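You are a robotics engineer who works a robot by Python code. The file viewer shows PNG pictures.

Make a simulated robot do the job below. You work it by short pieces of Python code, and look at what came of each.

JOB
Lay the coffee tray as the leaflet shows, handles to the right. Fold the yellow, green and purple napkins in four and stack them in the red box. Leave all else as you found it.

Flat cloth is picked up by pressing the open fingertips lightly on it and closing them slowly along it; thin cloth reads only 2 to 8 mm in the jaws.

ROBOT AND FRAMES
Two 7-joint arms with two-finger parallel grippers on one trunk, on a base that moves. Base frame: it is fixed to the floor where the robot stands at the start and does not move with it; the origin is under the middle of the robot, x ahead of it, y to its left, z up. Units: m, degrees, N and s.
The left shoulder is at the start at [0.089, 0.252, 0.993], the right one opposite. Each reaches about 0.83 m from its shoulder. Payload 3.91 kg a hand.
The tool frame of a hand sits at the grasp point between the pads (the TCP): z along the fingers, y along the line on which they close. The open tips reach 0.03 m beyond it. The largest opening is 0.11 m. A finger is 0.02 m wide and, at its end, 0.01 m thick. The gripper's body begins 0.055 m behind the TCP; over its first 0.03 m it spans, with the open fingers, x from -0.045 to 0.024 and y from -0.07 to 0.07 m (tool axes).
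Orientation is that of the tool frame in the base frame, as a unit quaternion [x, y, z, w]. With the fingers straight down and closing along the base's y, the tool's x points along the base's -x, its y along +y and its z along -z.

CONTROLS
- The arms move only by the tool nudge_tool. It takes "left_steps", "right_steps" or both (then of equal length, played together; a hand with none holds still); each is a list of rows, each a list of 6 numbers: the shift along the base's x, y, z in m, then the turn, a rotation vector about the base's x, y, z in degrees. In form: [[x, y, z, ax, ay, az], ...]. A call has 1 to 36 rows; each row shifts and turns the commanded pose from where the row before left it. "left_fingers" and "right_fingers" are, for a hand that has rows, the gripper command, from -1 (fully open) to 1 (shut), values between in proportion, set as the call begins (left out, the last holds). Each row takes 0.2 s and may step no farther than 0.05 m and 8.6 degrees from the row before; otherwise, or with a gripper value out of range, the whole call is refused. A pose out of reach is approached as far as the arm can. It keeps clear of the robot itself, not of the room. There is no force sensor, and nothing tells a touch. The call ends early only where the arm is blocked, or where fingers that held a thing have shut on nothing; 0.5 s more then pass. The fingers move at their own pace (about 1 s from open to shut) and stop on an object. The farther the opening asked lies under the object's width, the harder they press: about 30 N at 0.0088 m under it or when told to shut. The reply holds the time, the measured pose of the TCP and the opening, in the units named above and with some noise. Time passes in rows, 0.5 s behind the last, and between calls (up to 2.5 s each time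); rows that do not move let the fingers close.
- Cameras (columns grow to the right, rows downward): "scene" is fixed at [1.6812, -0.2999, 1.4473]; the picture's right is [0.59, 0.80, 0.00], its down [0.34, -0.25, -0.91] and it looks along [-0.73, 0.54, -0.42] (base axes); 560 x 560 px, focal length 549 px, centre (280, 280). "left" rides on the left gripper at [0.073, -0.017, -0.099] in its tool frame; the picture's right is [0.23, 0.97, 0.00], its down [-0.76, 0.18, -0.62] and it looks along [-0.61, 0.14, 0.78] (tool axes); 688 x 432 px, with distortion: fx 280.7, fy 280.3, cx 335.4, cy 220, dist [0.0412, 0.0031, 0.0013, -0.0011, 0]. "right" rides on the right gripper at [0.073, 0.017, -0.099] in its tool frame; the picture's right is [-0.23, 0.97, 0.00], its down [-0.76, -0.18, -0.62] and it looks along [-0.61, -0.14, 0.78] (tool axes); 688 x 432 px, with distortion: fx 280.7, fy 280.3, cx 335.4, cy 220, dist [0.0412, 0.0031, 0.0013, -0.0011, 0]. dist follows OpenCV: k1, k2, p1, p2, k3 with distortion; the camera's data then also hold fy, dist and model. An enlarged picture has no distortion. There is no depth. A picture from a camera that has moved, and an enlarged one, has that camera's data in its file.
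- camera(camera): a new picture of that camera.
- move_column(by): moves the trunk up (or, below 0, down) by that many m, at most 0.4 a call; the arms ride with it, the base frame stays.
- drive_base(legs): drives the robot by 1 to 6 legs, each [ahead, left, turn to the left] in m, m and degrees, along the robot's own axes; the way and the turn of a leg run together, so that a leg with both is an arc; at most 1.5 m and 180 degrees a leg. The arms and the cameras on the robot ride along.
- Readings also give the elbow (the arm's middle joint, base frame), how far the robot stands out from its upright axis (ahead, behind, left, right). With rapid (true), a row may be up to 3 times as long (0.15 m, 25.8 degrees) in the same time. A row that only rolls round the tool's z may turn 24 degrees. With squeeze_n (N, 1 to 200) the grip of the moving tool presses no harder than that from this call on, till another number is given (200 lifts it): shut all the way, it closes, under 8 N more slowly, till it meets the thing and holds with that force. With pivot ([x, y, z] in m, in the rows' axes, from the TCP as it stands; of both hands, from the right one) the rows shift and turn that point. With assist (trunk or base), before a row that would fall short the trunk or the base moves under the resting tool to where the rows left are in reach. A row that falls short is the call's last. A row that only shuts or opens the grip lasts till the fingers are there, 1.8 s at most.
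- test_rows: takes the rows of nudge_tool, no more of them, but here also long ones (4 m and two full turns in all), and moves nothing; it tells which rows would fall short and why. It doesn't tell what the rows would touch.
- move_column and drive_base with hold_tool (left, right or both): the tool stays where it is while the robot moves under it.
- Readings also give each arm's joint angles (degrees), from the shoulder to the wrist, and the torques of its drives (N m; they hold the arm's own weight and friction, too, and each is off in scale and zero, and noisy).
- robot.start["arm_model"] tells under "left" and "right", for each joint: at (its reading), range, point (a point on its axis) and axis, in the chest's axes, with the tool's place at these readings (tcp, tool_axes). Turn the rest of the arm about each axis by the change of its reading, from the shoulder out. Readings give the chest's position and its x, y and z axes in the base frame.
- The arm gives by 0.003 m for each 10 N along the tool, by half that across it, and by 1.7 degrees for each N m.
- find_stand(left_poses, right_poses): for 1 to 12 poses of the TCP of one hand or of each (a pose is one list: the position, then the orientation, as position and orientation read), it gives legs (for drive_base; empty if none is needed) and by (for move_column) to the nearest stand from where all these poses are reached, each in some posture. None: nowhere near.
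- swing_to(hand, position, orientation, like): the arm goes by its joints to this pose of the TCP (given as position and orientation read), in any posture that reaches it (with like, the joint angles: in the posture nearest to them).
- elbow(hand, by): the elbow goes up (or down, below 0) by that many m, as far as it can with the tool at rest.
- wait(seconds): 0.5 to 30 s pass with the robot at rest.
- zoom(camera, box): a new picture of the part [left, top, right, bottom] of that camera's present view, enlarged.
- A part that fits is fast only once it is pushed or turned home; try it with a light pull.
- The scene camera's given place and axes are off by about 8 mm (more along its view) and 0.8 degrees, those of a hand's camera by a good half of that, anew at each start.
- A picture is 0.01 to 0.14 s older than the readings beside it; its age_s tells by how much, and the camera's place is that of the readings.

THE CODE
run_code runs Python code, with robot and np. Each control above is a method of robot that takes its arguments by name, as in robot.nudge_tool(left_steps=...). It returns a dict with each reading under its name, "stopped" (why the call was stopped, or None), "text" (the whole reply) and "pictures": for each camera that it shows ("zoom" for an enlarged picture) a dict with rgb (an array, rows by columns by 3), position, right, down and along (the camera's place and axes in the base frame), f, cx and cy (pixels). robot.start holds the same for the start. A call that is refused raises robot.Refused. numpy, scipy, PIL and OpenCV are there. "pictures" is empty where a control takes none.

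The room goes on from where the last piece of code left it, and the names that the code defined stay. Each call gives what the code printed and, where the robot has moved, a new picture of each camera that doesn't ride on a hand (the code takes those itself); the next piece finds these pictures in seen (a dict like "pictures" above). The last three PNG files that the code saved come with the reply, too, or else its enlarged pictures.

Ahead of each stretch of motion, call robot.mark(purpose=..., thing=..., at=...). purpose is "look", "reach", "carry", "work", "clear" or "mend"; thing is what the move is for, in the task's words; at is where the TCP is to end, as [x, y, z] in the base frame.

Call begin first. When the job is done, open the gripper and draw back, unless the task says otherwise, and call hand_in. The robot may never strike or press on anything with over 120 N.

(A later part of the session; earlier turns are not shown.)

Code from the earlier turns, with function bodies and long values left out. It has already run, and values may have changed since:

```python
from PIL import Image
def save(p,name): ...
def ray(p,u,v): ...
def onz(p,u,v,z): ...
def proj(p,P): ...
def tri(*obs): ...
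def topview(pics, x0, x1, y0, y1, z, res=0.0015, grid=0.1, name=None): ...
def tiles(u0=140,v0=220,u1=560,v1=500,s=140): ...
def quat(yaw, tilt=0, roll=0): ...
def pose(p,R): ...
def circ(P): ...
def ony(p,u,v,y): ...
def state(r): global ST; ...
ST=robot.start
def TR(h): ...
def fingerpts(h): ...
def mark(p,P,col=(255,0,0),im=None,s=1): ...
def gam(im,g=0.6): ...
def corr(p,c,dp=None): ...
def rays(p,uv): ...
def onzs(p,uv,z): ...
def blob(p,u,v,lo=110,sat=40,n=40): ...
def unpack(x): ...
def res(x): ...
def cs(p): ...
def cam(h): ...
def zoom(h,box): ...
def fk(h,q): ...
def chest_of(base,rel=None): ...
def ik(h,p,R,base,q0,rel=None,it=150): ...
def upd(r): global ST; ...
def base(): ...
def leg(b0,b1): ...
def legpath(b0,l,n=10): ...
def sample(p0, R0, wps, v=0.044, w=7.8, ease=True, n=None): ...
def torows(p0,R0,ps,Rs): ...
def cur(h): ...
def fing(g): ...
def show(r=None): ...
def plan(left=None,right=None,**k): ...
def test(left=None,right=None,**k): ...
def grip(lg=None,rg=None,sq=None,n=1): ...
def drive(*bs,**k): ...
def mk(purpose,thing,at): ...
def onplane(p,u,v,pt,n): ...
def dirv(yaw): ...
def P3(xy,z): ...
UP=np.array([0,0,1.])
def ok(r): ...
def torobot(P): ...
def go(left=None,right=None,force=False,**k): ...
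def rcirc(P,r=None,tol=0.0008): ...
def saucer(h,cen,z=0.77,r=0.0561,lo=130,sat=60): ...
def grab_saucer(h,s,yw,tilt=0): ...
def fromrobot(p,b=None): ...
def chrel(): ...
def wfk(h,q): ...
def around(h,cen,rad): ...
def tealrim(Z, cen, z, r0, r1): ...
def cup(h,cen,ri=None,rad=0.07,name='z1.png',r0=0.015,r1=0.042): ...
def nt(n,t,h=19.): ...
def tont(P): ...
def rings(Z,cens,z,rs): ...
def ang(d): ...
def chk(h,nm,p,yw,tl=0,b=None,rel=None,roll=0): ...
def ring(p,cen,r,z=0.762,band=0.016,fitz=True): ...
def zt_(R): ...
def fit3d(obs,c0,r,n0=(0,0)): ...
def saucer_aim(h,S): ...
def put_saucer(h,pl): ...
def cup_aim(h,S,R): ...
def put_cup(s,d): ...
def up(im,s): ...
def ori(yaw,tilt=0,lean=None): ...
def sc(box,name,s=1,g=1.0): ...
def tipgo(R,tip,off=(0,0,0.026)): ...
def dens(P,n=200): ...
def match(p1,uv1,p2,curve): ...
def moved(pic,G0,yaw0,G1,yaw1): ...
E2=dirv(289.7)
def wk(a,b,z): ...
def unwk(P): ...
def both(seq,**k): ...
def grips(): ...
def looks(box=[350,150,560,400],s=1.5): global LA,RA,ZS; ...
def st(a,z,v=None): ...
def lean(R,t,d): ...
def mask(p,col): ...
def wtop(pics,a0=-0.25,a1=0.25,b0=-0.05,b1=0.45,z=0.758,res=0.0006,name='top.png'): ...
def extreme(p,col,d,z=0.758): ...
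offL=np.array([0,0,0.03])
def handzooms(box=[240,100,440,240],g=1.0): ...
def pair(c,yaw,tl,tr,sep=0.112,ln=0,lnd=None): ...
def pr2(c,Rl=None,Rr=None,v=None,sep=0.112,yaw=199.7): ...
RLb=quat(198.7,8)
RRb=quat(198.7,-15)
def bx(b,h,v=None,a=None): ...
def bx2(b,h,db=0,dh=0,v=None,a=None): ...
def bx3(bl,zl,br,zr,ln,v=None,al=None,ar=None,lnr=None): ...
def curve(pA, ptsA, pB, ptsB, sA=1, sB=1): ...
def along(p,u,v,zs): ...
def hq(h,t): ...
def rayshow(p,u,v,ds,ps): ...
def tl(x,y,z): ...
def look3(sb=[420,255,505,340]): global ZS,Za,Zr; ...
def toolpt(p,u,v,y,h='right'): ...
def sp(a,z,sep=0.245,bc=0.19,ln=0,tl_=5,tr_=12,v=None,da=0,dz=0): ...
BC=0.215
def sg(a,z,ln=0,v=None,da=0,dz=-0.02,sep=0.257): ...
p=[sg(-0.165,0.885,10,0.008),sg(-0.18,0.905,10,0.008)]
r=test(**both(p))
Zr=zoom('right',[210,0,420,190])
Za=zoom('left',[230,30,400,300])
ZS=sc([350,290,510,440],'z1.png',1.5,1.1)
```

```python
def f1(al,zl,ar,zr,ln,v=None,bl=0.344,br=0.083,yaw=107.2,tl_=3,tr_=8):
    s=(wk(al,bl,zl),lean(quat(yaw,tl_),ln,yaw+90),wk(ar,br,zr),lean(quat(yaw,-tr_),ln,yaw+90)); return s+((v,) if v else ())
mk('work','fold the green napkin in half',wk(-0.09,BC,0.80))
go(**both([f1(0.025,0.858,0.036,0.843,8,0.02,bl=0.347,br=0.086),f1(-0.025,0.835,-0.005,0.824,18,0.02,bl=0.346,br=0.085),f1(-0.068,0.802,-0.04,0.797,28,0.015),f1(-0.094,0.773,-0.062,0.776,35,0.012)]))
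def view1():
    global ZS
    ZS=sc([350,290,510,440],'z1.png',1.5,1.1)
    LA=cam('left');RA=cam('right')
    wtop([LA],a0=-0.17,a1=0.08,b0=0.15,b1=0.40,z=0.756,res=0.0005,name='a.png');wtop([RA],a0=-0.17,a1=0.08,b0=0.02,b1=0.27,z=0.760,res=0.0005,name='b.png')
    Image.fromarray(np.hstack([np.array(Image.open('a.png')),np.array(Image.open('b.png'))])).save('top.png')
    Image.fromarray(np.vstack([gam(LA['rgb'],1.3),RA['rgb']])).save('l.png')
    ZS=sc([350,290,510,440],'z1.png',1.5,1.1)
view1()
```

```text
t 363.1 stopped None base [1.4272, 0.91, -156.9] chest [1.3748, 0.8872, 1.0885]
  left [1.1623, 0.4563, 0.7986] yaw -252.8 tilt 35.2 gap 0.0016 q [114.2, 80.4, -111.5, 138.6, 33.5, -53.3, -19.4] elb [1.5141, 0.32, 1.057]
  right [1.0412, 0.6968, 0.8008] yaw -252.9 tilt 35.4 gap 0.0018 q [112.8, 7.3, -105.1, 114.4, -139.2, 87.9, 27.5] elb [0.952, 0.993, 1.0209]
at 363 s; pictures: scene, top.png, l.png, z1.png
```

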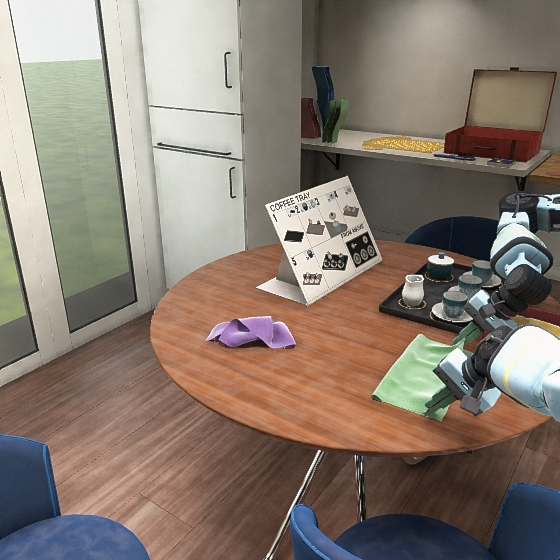

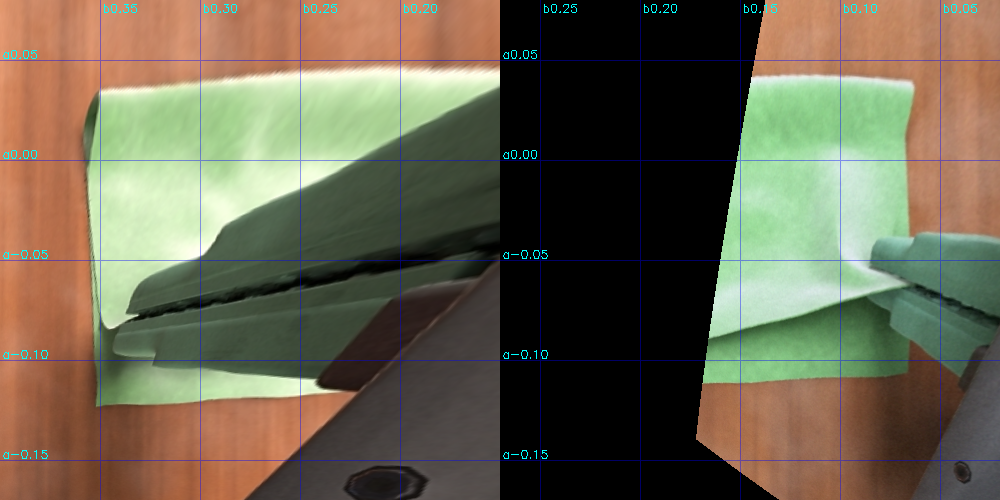

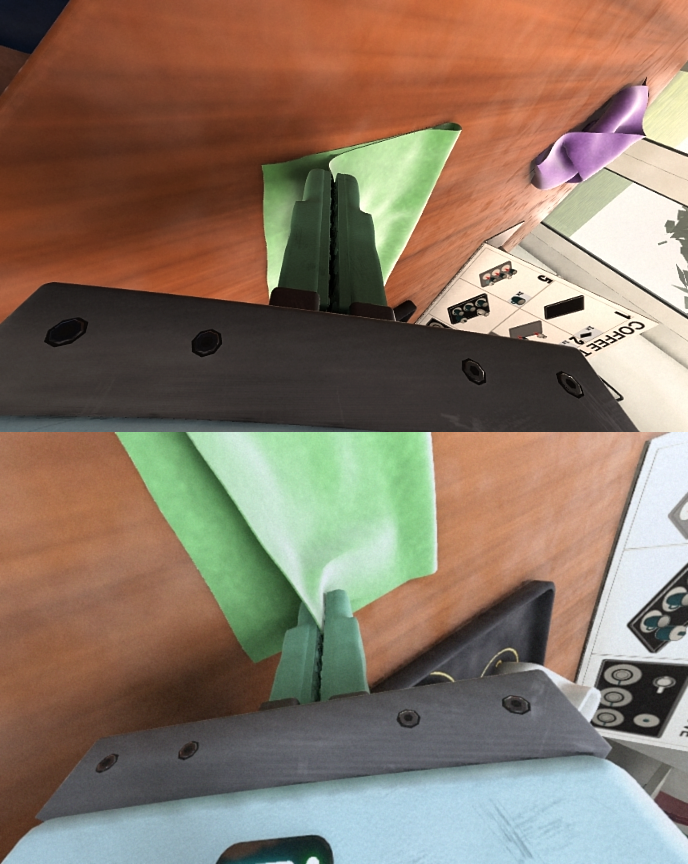

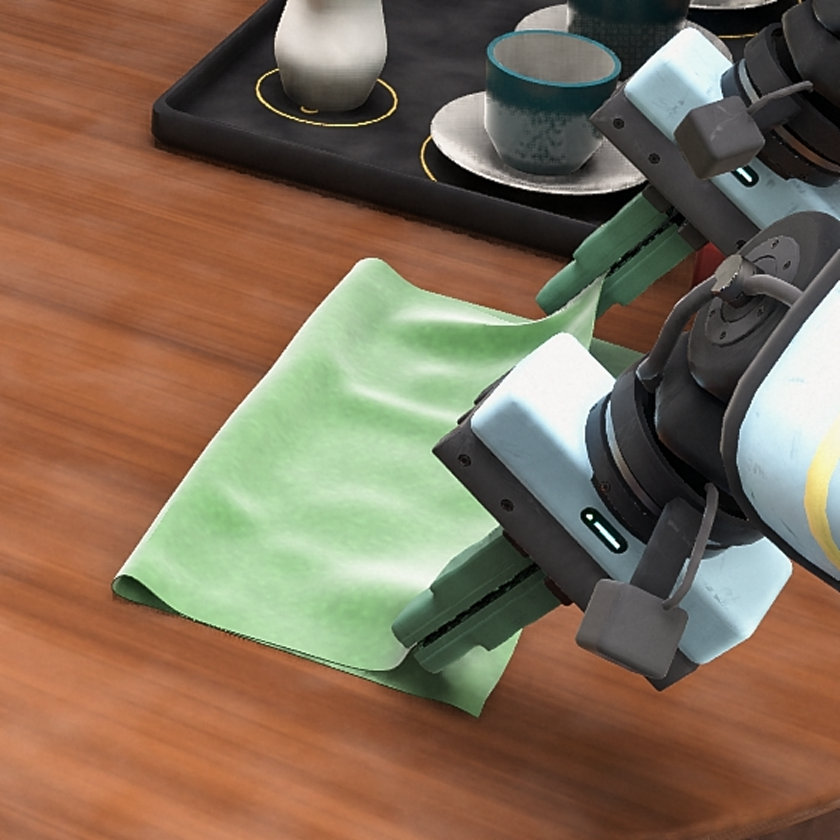

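```python
Za=zoom('left',[250,100,480,200]); Zr=zoom('right',[220,80,460,250])
Image.fromarray(np.vstack([gam(Za['rgb'],1.2),Zr['rgb']])).save('l.png')
LA=cam('left');RA=cam('right')
print(unwk(onz(LA,461,128,0.759)),unwk(onz(LA,262.5,165,0.7555)))
print(unwk(onz(RA,437,138,0.767)),unwk(onz(RA,252,229,0.7595)))
A=onz(ZS,112/1.5,588/1.5,0.760);B=onz(ZS,481/1.5,716/1.5,0.756); print(unwk(A),unwk(B),np.linalg.norm(A-B))
```

```text
[0.0274 0.3538 0.759 ] [-0.1225  0.3514  0.7555]
[0.0316 0.0671 0.767 ] [-0.1068  0.0676  0.7595]
[0.0304 0.355  0.76  ] [-0.1151  0.3453  0.756 ] 0.14589200987721385
at 363 s; pictures: l.png
```

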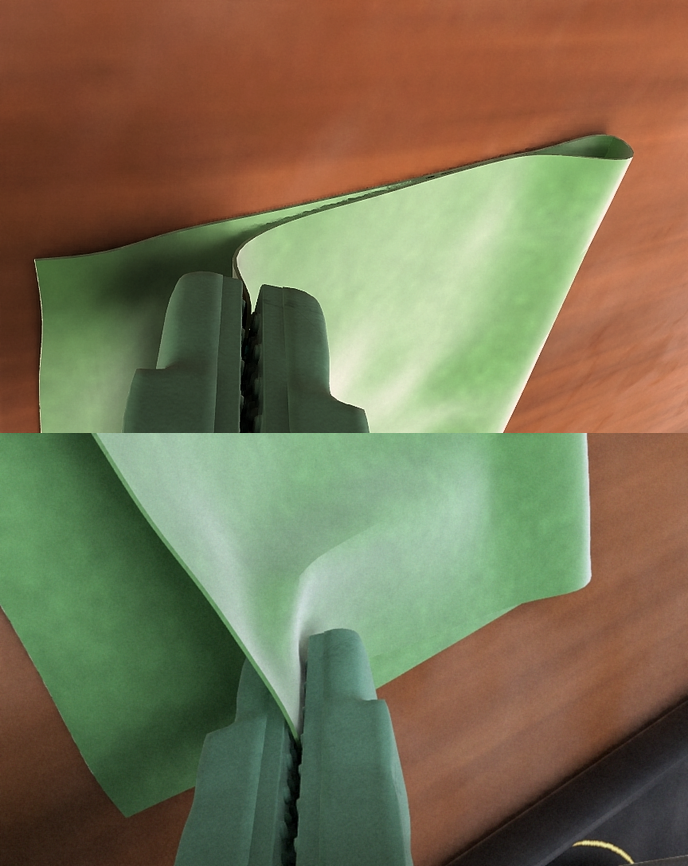

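```python
mk('work','fold the green napkin in half',wk(-0.105,BC,0.795))
go(**both([f1(-0.111,0.767,-0.068,0.772,38,0.006,bl=0.343,br=0.085)]),quiet=True)
mk('clear','green napkin',wk(-0.13,BC,0.85))
grip(lg=0.013,rg=0.013)
go(**both([f1(-0.125,0.776,-0.090,0.782,38,0.008,bl=0.343,br=0.085),f1(-0.135,0.80,-0.108,0.805,30,0.015,bl=0.34,br=0.087),f1(-0.125,0.84,-0.095,0.845,10,0.03,bl=0.32,br=0.09,yaw=120)]))
view1()
```

```text
gaps 0.0126 0.0128 None
NOT MOVED: left hand would fall short: row 4, 5 (row 4: joint 4 at its end (1 is at the shoulder); short by 0.011 m and 3.0 degrees; another posture of the arm reaches the last pose; with assist the robot looks for a place from which the rows are in reach)
Traceback (most recent call last):
  File "code171", line 5, in <module>
    go(**both([f1(-0.125,0.776,-0.090,0.782,38,0.008,bl=0.343,br=0.085),f1(-0.135,0.80,-0.108,0.805,30,0.015,bl=0.34,br=0.087),f1(-0.125,0.84,-0.095,0.845,10,0.03,bl=0.32,br=0.09,yaw=120)]))
    ~~^^^^^^^^^^^^^^^^^^^^^^^^^^^^^^^^^^^^^^^^^^^^^^^^^^^^^^^^^^^^^^^^^^^^^^^^^^^^^^^^^^^^^^^^^^^^^^^^^^^^^^^^^^^^^^^^^^^^^^^^^^^^^^^^^^^^^^^^^^^^^^^^^^^^^^^^^^^^^^^^^^^^^^^^^^^^^^^^^^^^^^^^
  File "code22", line 8, in go
    if not ok(r): print('NOT MOVED:',r['text']); raise RuntimeError('path short')
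                                                 ^^^^^^^^^^^^^^^^^^^^^^^^^^^^^^^^
RuntimeError: path short
at 365 s; pictures: scene
```

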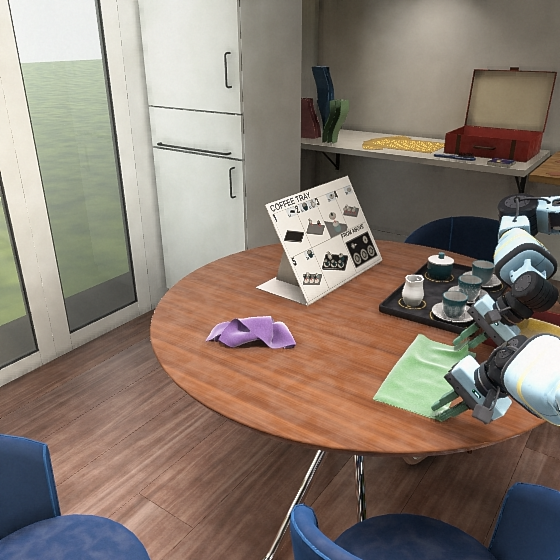

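```python
def mix(a,b): return a[:2]+b[2:]
p=[mix(f1(-0.124,0.775,0,0,30,bl=0.343),f1(0,0,-0.090,0.782,38,0.008,br=0.085)),mix(f1(-0.130,0.798,0,0,20,bl=0.34),f1(0,0,-0.108,0.805,30,0.015,br=0.087)),f1(-0.12,0.84,-0.095,0.845,8,0.03,bl=0.32,br=0.09,yaw=120)]
go(**both(p))
view1()
```

```text
t 367.6 stopped None base [1.4272, 0.91, -156.9] chest [1.3748, 0.887, 1.0872]
  left [1.1664, 0.4851, 0.8706] yaw -240.1 tilt 8.7 gap 0.0126 q [131.0, 69.4, -104.6, 133.4, 81.8, -77.9, -18.9] elb [1.4471, 0.3149, 1.0933]
  right [1.0608, 0.6982, 0.8749] yaw -239.9 tilt 11.6 gap 0.0128 q [116.0, 11.6, -87.5, 109.0, -102.8, 85.0, 0.0] elb [0.94, 1.0139, 1.0471]
at 368 s; pictures: scene, top.png, l.png, z1.png
```

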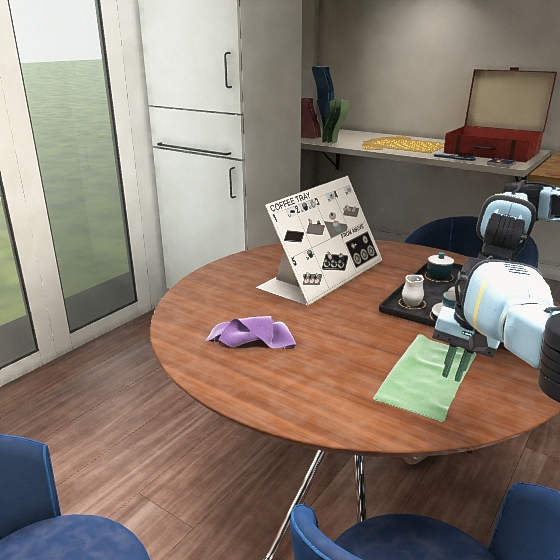

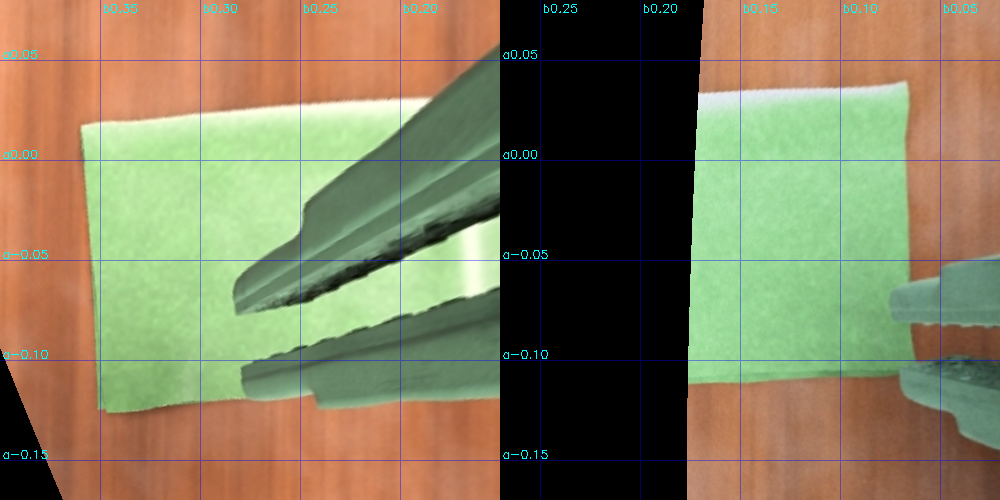

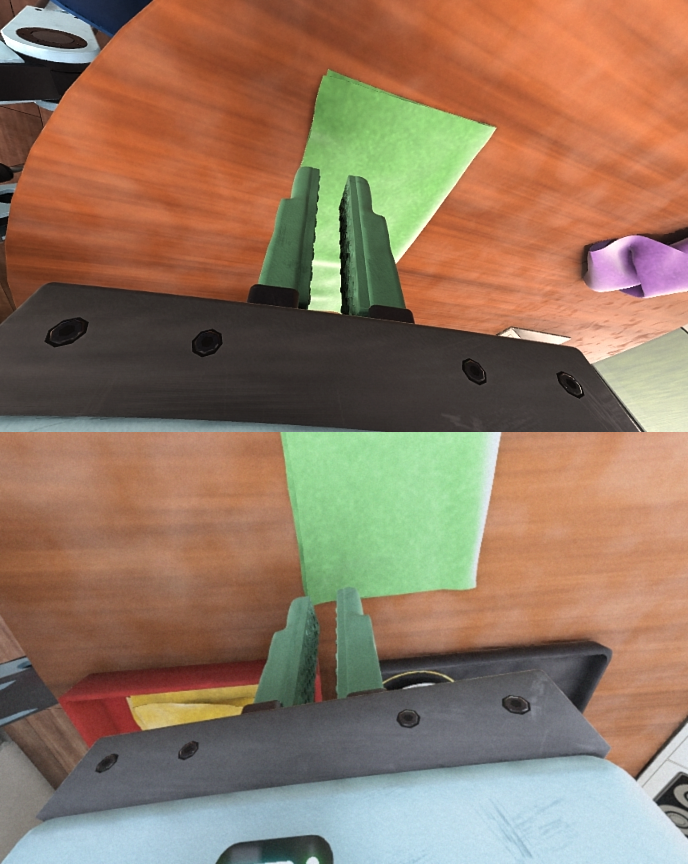

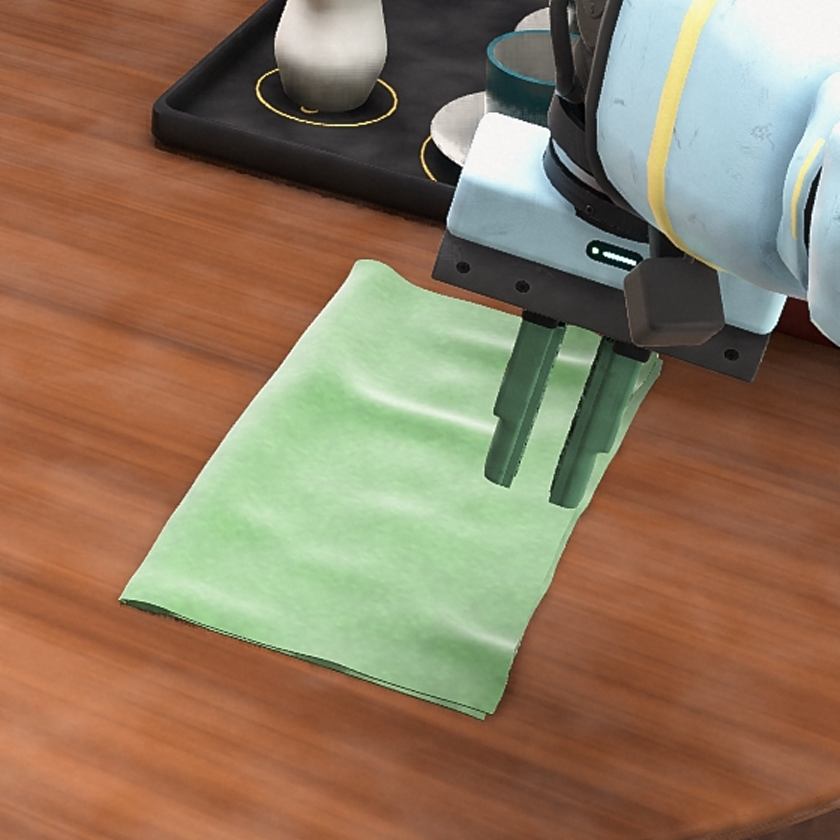

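```python
YW=197.5
RL4=quat(YW,2); RR4=quat(YW,-19)
def p2(zl,zr,v=None,al=-0.094,ar=0.014,bl=0.087,br=0.088):
    s=(wk(al,bl,zl),RL4,wk(ar,br,zr),RR4); return s+((v,) if v else ())
mid=(wk(-0.115,0.20,0.84),quat(165,5),wk(-0.01,0.085,0.835),quat(165,-14))
r=test(**both([mid,p2(0.80,0.805,0.03,bl=0.10),p2(0.775,0.781,0.015),p2(0.754,0.761)]))
if ok(r):
    mk('reach','green napkin, end of the folded strip',wk(-0.04,0.088,0.785))
    go(**both([mid,p2(0.80,0.805,0.03,bl=0.10),p2(0.775,0.781,0.015)]),lg=0.034,rg=0.034)
    Za=zoom('left',[230,70,450,240]); Zr=zoom('right',[210,70,430,240]); Image.fromarray(np.vstack([gam(Za['rgb'],1.2),Zr['rgb']])).save('l.png')
    ZS=sc([390,300,500,410],'z1.png',1.3,1.1)
```

```text
14 rows: every row is in reach
t 370.8 stopped None base [1.4272, 0.91, -156.9] chest [1.3748, 0.8873, 1.0879]
  left [1.0594, 0.6954, 0.8054] yaw -162.4 tilt 2.1 gap 0.0336 q [119.3, 22.3, -102.5, 112.7, 80.9, -78.5, 85.9] elb [1.207, 0.4312, 1.06]
  right [0.9471, 0.6541, 0.8093] yaw -162.4 tilt 19.0 gap 0.0338 q [110.5, -5.6, -87.1, 47.4, -84.3, 95.5, -120.8] elb [0.9872, 0.926, 1.018]
at 371 s; pictures: scene, l.png, z1.png
```

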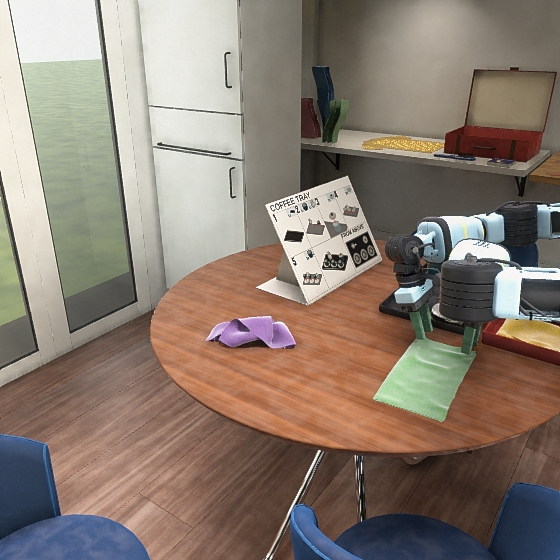

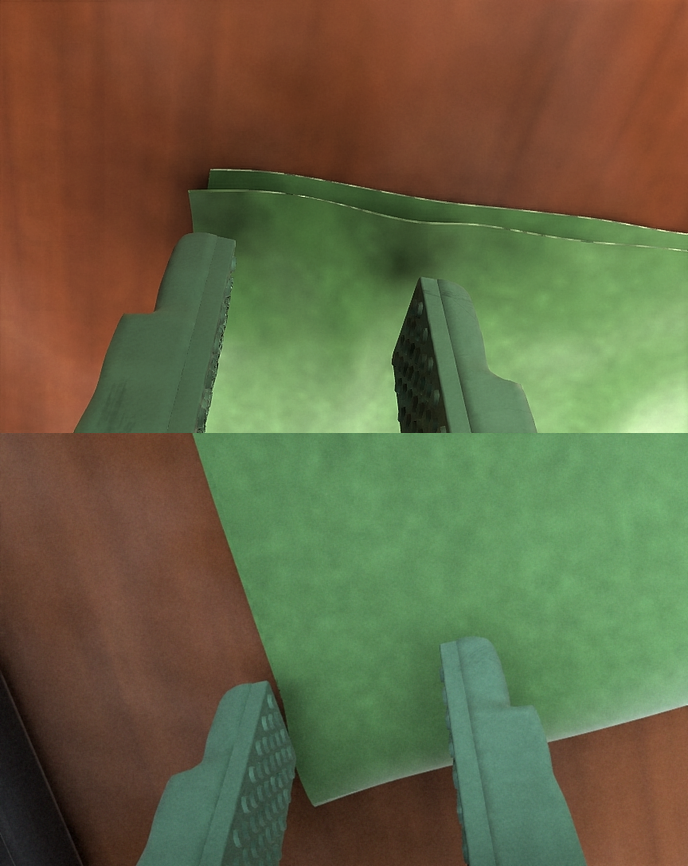

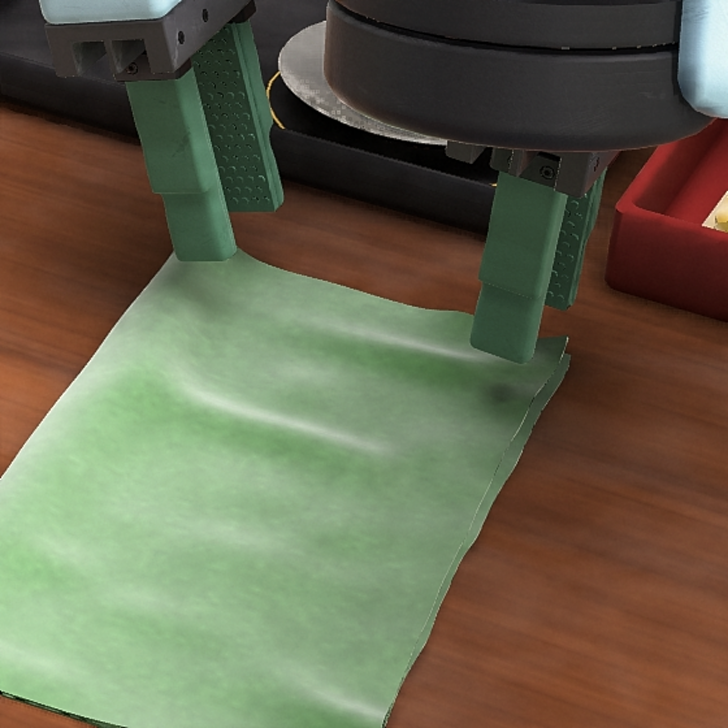

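```python
print('L top corner',unwk(onz(Za,189,190,0.758)),'L low corner',unwk(onz(Za,210,170,0.755)),'top edge',unwk(onz(Za,420,222,0.757)),'low edge',unwk(onz(Za,420,196,0.755)))
print('R',unwk(onz(Zr,315,806-433,0.767)),unwk(onz(Zr,275,680-433,0.765)),unwk(onz(Zr,192,0,0.761)),unwk(onz(Zr,450,768-433,0.765)))
print([unwk(g) for g in grips()])
```

```text
L top corner [-0.104   0.0583  0.758 ] L low corner [-0.1075  0.0618  0.755 ] top edge [-0.1052  0.1055  0.757 ] low edge [-0.1099  0.1044  0.755 ]
R [0.0391 0.0682 0.767 ] [0.0082 0.0672 0.765 ] [-0.0455  0.0643  0.761 ] [0.0377 0.1015 0.765 ]
[array([-0.0946,  0.087 ,  0.7754]), array([0.0142, 0.0883, 0.7809])]
at 371 s; pictures: none, as the robot has not moved
```

```python
k=dict(al=-0.0935,ar=0.017,bl=0.086,br=0.091)
mk('reach','green napkin, end of the folded strip',wk(-0.04,0.088,0.787))
go(**both([p2(0.762,0.769,0.008,**k),p2(0.7532,0.7600,0.004,**k)]),quiet=True)
print([unwk(g) for g in grips()])
Za=zoom('left',[230,100,450,260]); Zr=zoom('right',[210,100,430,260]); Image.fromarray(np.vstack([gam(Za['rgb'],1.2),Zr['rgb']])).save('l.png')
ZS=sc([390,300,500,410],'z1.png',1.3,1.1)
```

```text
[array([-0.0941,  0.087 ,  0.7551]), array([0.0172, 0.091 , 0.7615])]
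at 372 s; pictures: scene, l.png, z1.png
```

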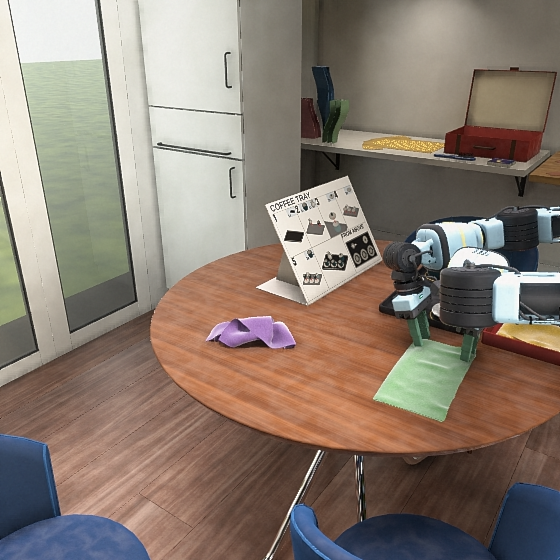

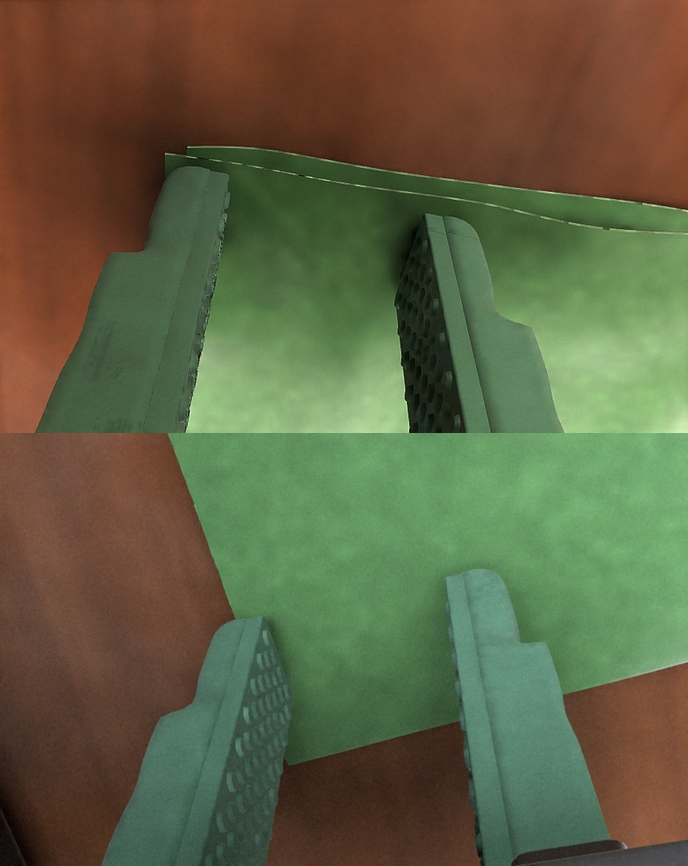

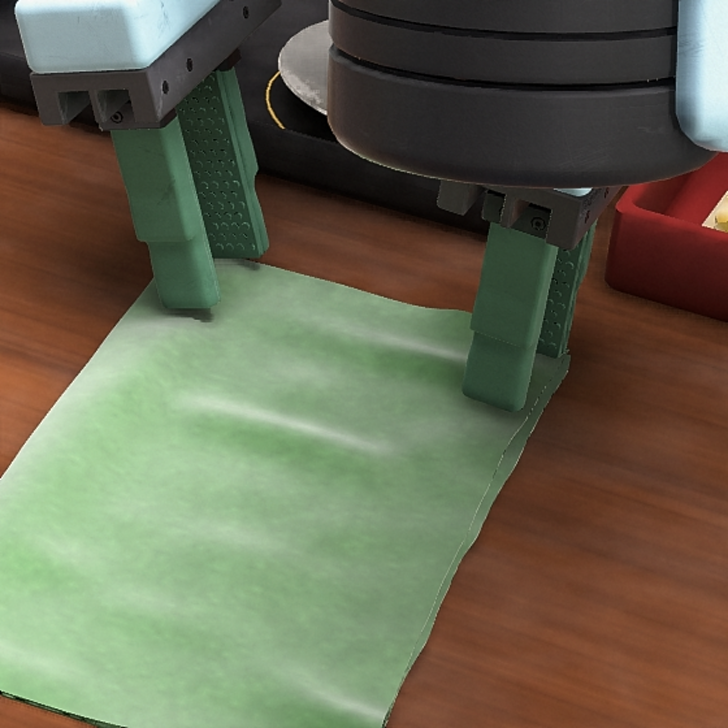

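```python
grip(lg=0.0,rg=0.0,sq=200)
print([unwk(g) for g in grips()])
Za=zoom('left',[270,130,400,240]); Zr=zoom('right',[250,110,400,240]); Image.fromarray(np.vstack([gam(Za['rgb'],1.0),Zr['rgb']])).save('l.png')
ZS=sc([390,300,500,410],'z1.png',1.3,1.1)
```

```text
gaps 0.0019 0.0018 None
[array([-0.0939,  0.0866,  0.7552]), array([0.0173, 0.0913, 0.7612])]
at 373 s; pictures: scene, l.png, z1.png
```

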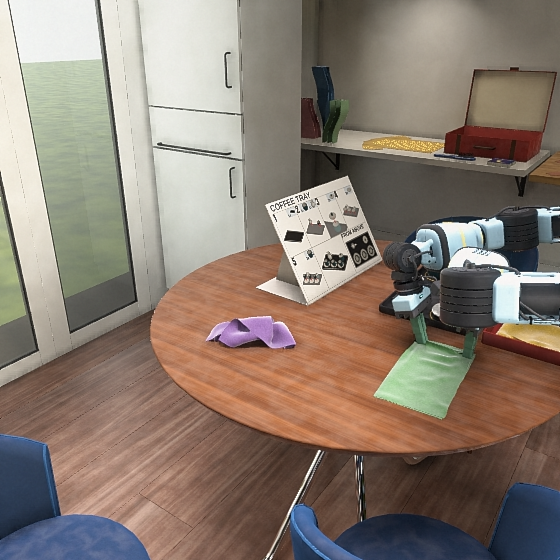

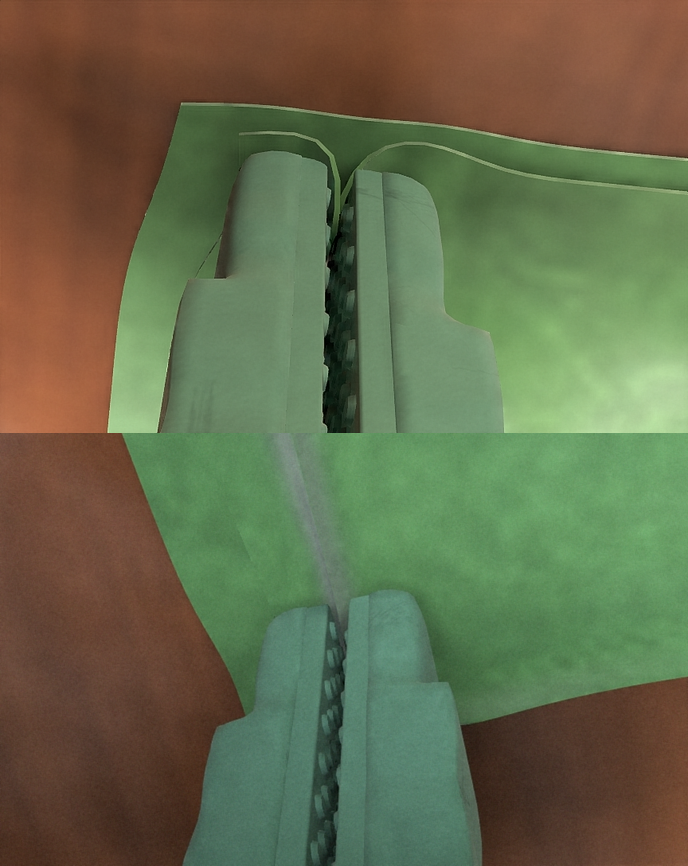

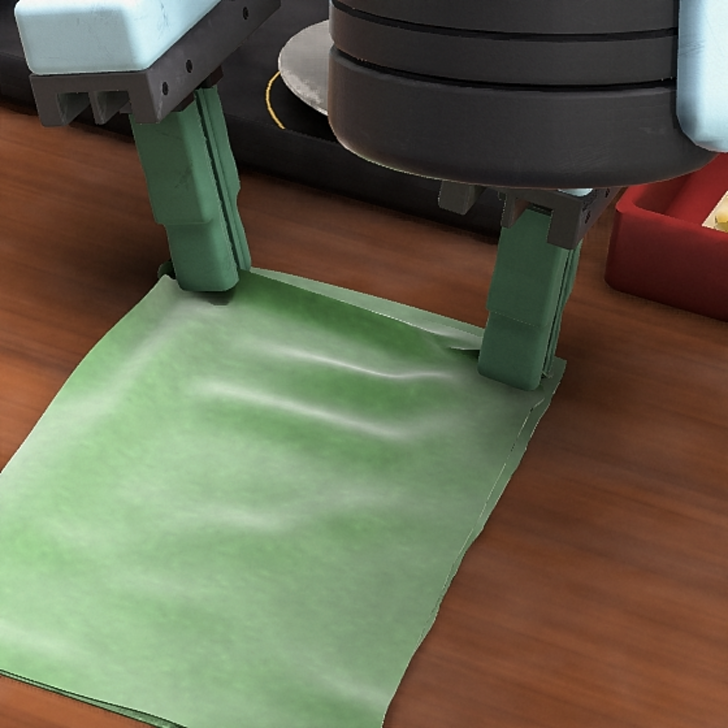

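```python
print('low corner',unwk(onz(Za,181,102,0.755)),'tail',unwk(onz(Za,240,133,0.756)))
RL5=lean(quat(YW,1),2.5,YW+90)
mk('mend','green napkin, open corner of the folded strip',tipgo(RL5,wk(-0.095,0.078,0.754),offL))
go(left=[(tipgo(RL5,wk(-0.094,0.091,0.762),offL),RL5,0.005)],quiet=True)
go(left=[(tipgo(RL5,wk(-0.095,0.084,0.765),offL),RL5,0.005),(tipgo(RL5,wk(-0.095,0.079,0.765),offL),RL5,0.005)],lg=0.032,quiet=True)
Za=zoom('left',[240,90,440,240]); Image.fromarray(up(Za['rgb'],1.3)).save('l.png')
ZS=sc([410,310,500,400],'z1.png',1.3,1.1)
```

```text
low corner [-0.1077  0.0662  0.755 ] tail [-0.1056  0.0735  0.756 ]
at 376 s; pictures: scene, l.png, z1.png
```

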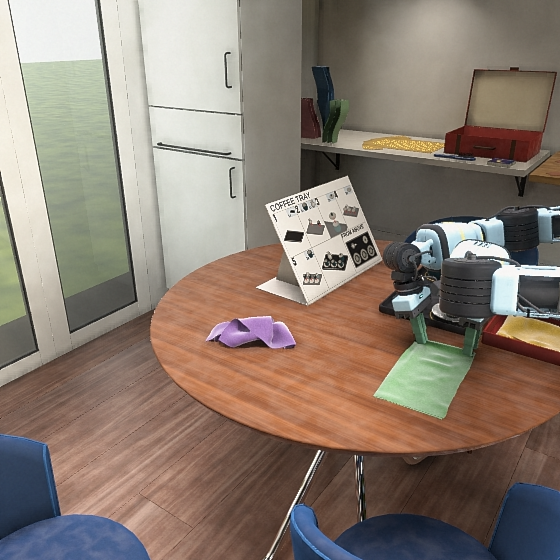

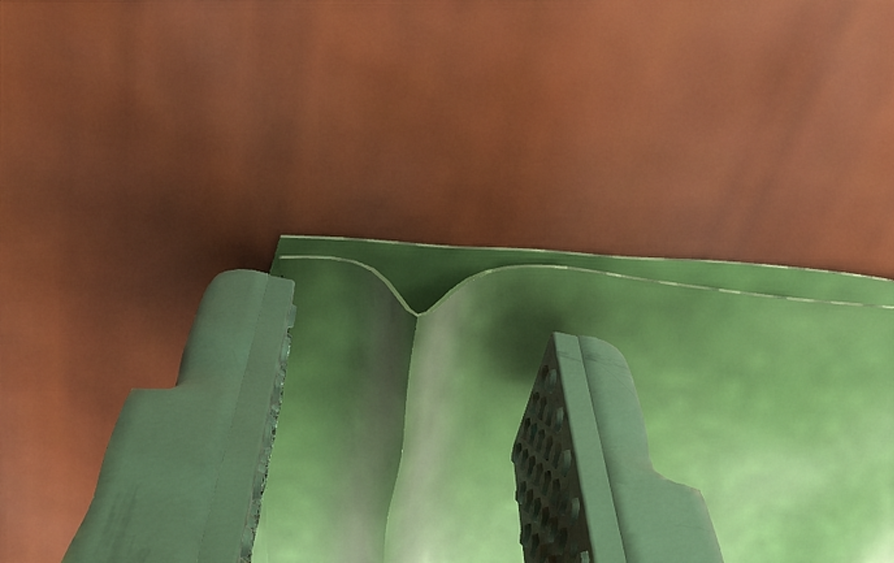

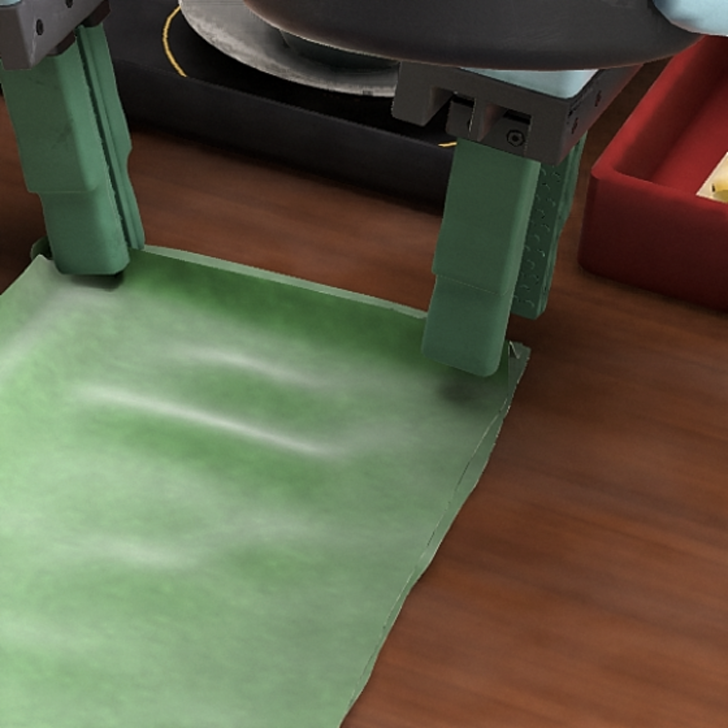

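```python
c1=unwk(onz(Za,281/1.3,236/1.3,0.7555)); c2=unwk(onz(Za,250/1.3,563/1.3,0.756)); print(c1,c2,unwk(onz(Za,282/1.3,257/1.3,0.757)),unwk(onz(Za,417/1.3,316/1.3,0.763)))
bo=min(c1[1],c2[1])-0.002; bc=bo+0.016; print(bc)
go(left=[(tipgo(RL5,wk(-0.096,bc,0.760),offL),RL5,0.005),(tipgo(RL5,wk(-0.096,bc,0.7520),offL),RL5,0.004)],quiet=True)
print([unwk(g) for g in grips()])
Za=zoom('left',[250,120,410,240]); Image.fromarray(up(gam(Za['rgb'],.8),1.3)).save('l.png')
```

```text
[-0.106   0.0603  0.7555] [-0.0465  0.061   0.756 ] [-0.1038  0.0607  0.757 ] [-0.1015  0.0788  0.763 ]
0.074298326689023
[array([-0.0965,  0.0748,  0.7545]), array([0.0173, 0.0914, 0.7613])]
at 377 s; pictures: scene, l.png
```

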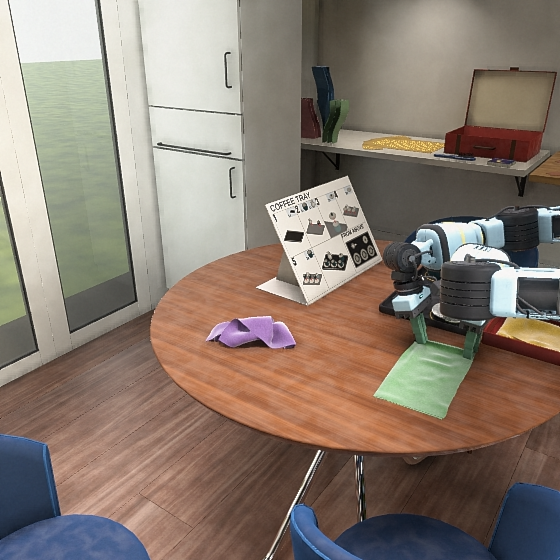

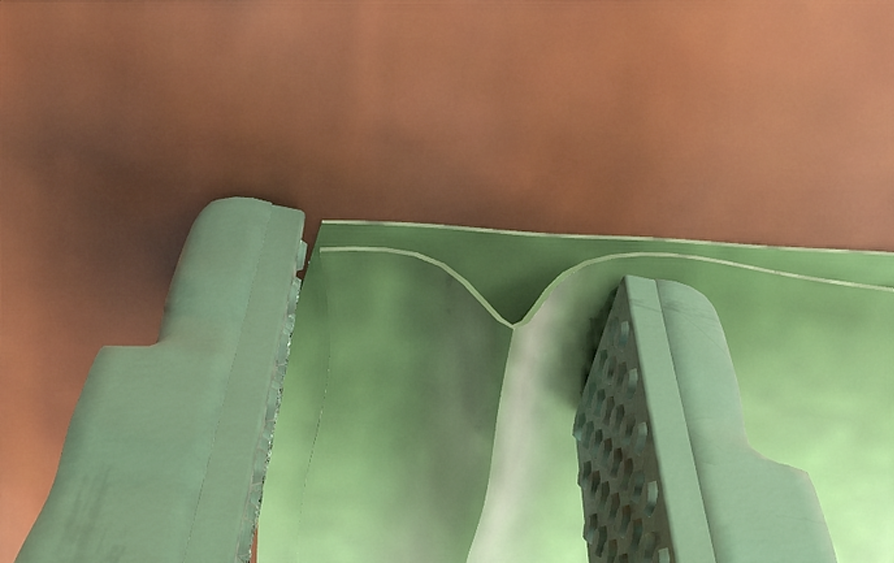

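```python
grip(lg=0.0,sq=7,n=1)
print([unwk(g) for g in grips()],ST['text'][:60])
Za=zoom('left',[270,130,400,240]); Image.fromarray(up(gam(Za['rgb'],.8),1.3)).save('l.png')
ZS=sc([410,310,500,400],'z1.png',1.3,1.1)
```

```text
gaps 0.0112 0.0018 None
[array([-0.0963,  0.0747,  0.7545]), array([0.0173, 0.0914, 0.7612])] time_s: 378.8
left_position: [1.0561, 0.7086, 0.7845]
left_o
at 379 s; pictures: scene, l.png, z1.png
```

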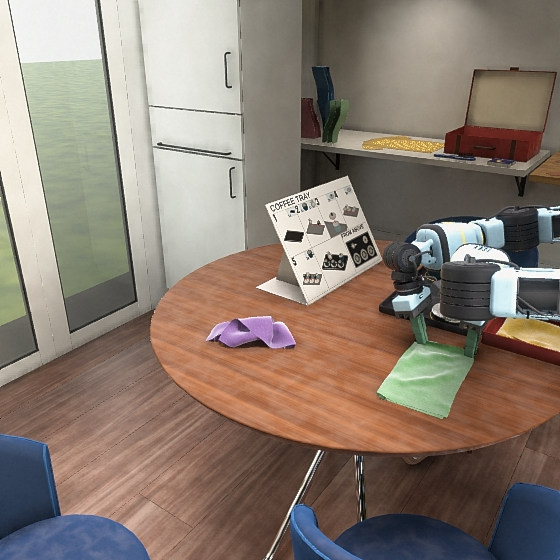

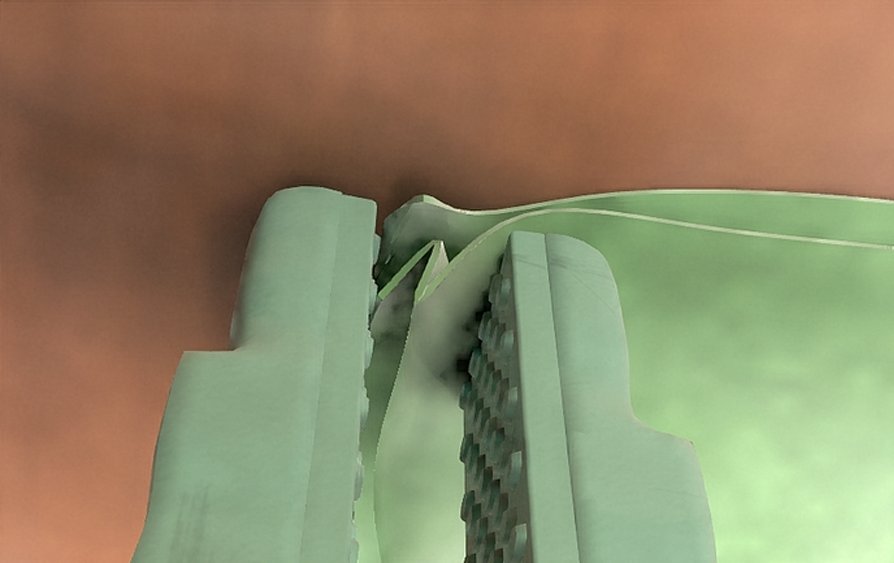

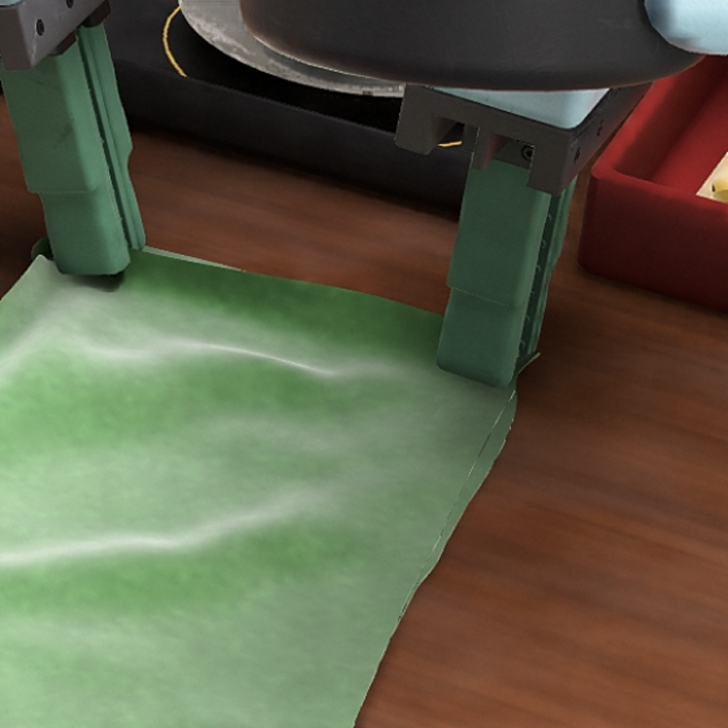

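```python
grip(lg=0.0,sq=200,n=1)
print([unwk(g) for g in grips()])
Za=zoom('left',[280,140,390,230]); Image.fromarray(up(gam(Za['rgb'],.7),1.3)).save('l.png')
ZS=sc([365,300,505,440],'z1.png',1.3,1.1)
```

```text
gaps 0.003 0.0018 None
[array([-0.0954,  0.0743,  0.7551]), array([0.0171, 0.0913, 0.7613])]
at 380 s; pictures: scene, l.png, z1.png
```

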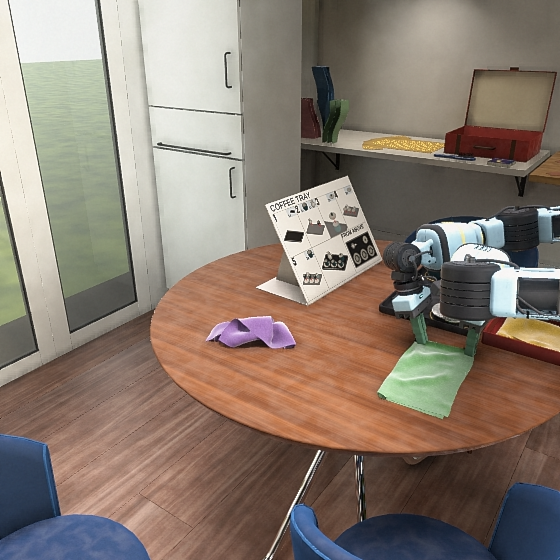

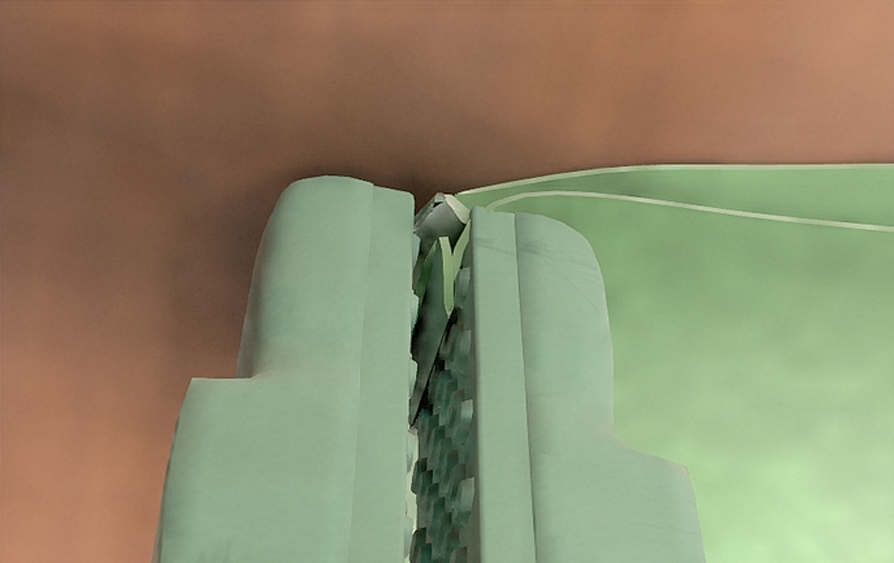

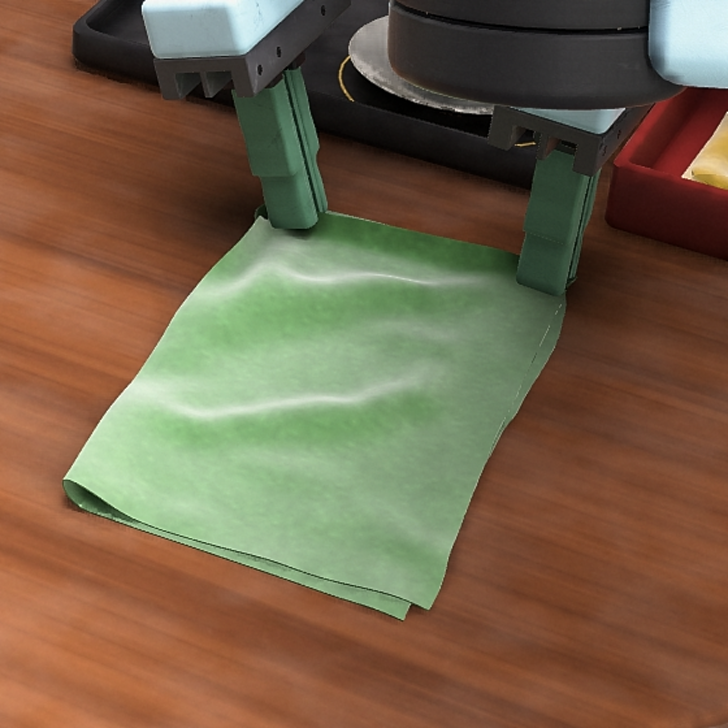

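```python
def pg(a,b,z,v=None,Rl=None,Rr=None,dz=-0.004,db=0.004,sep=0.113):
    s=list(pr2(wk(a,b,z),Rl if Rl is not None else RLb,Rr if Rr is not None else RRb,v=v,sep=sep,yaw=198.7)); s[2]=s[2]+dz*UP+db*E2; return tuple(s)
mk('carry','green napkin to the red box',wk(-0.084,0.11,1.10))
go(**both([pg(-0.040,0.086,0.80,0.02,RL5,RR4,dz=0.002,db=0.01),pg(-0.05,0.125,0.90,0.035),pg(-0.084,0.11,1.07,0.035)]))
ZS=sc([400,200,540,380],'z1.png',1.4,0.8)
Za=zoom('left',[270,0,400,230]); Zr=zoom('right',[230,0,420,220]); Image.fromarray(np.vstack([Za['rgb'],gam(Zr['rgb'],.8)])).save('l.png')
```

```text
t 382.4 stopped None base [1.4272, 0.91, -156.9] chest [1.3747, 0.8869, 1.0881]
  left [1.1145, 0.6886, 1.0999] yaw -161.3 tilt 8.3 gap 0.0029 q [149.2, 28.1, -79.5, 117.2, 114.8, -98.4, 87.9] elb [1.2641, 0.4218, 1.2258]
  right [0.9965, 0.6454, 1.0959] yaw -161.4 tilt 15.4 gap 0.0018 q [143.6, -8.3, -88.7, 48.7, -57.2, 109.2, -111.6] elb [1.014, 0.92, 1.2018]
at 383 s; pictures: scene, z1.png, l.png
```

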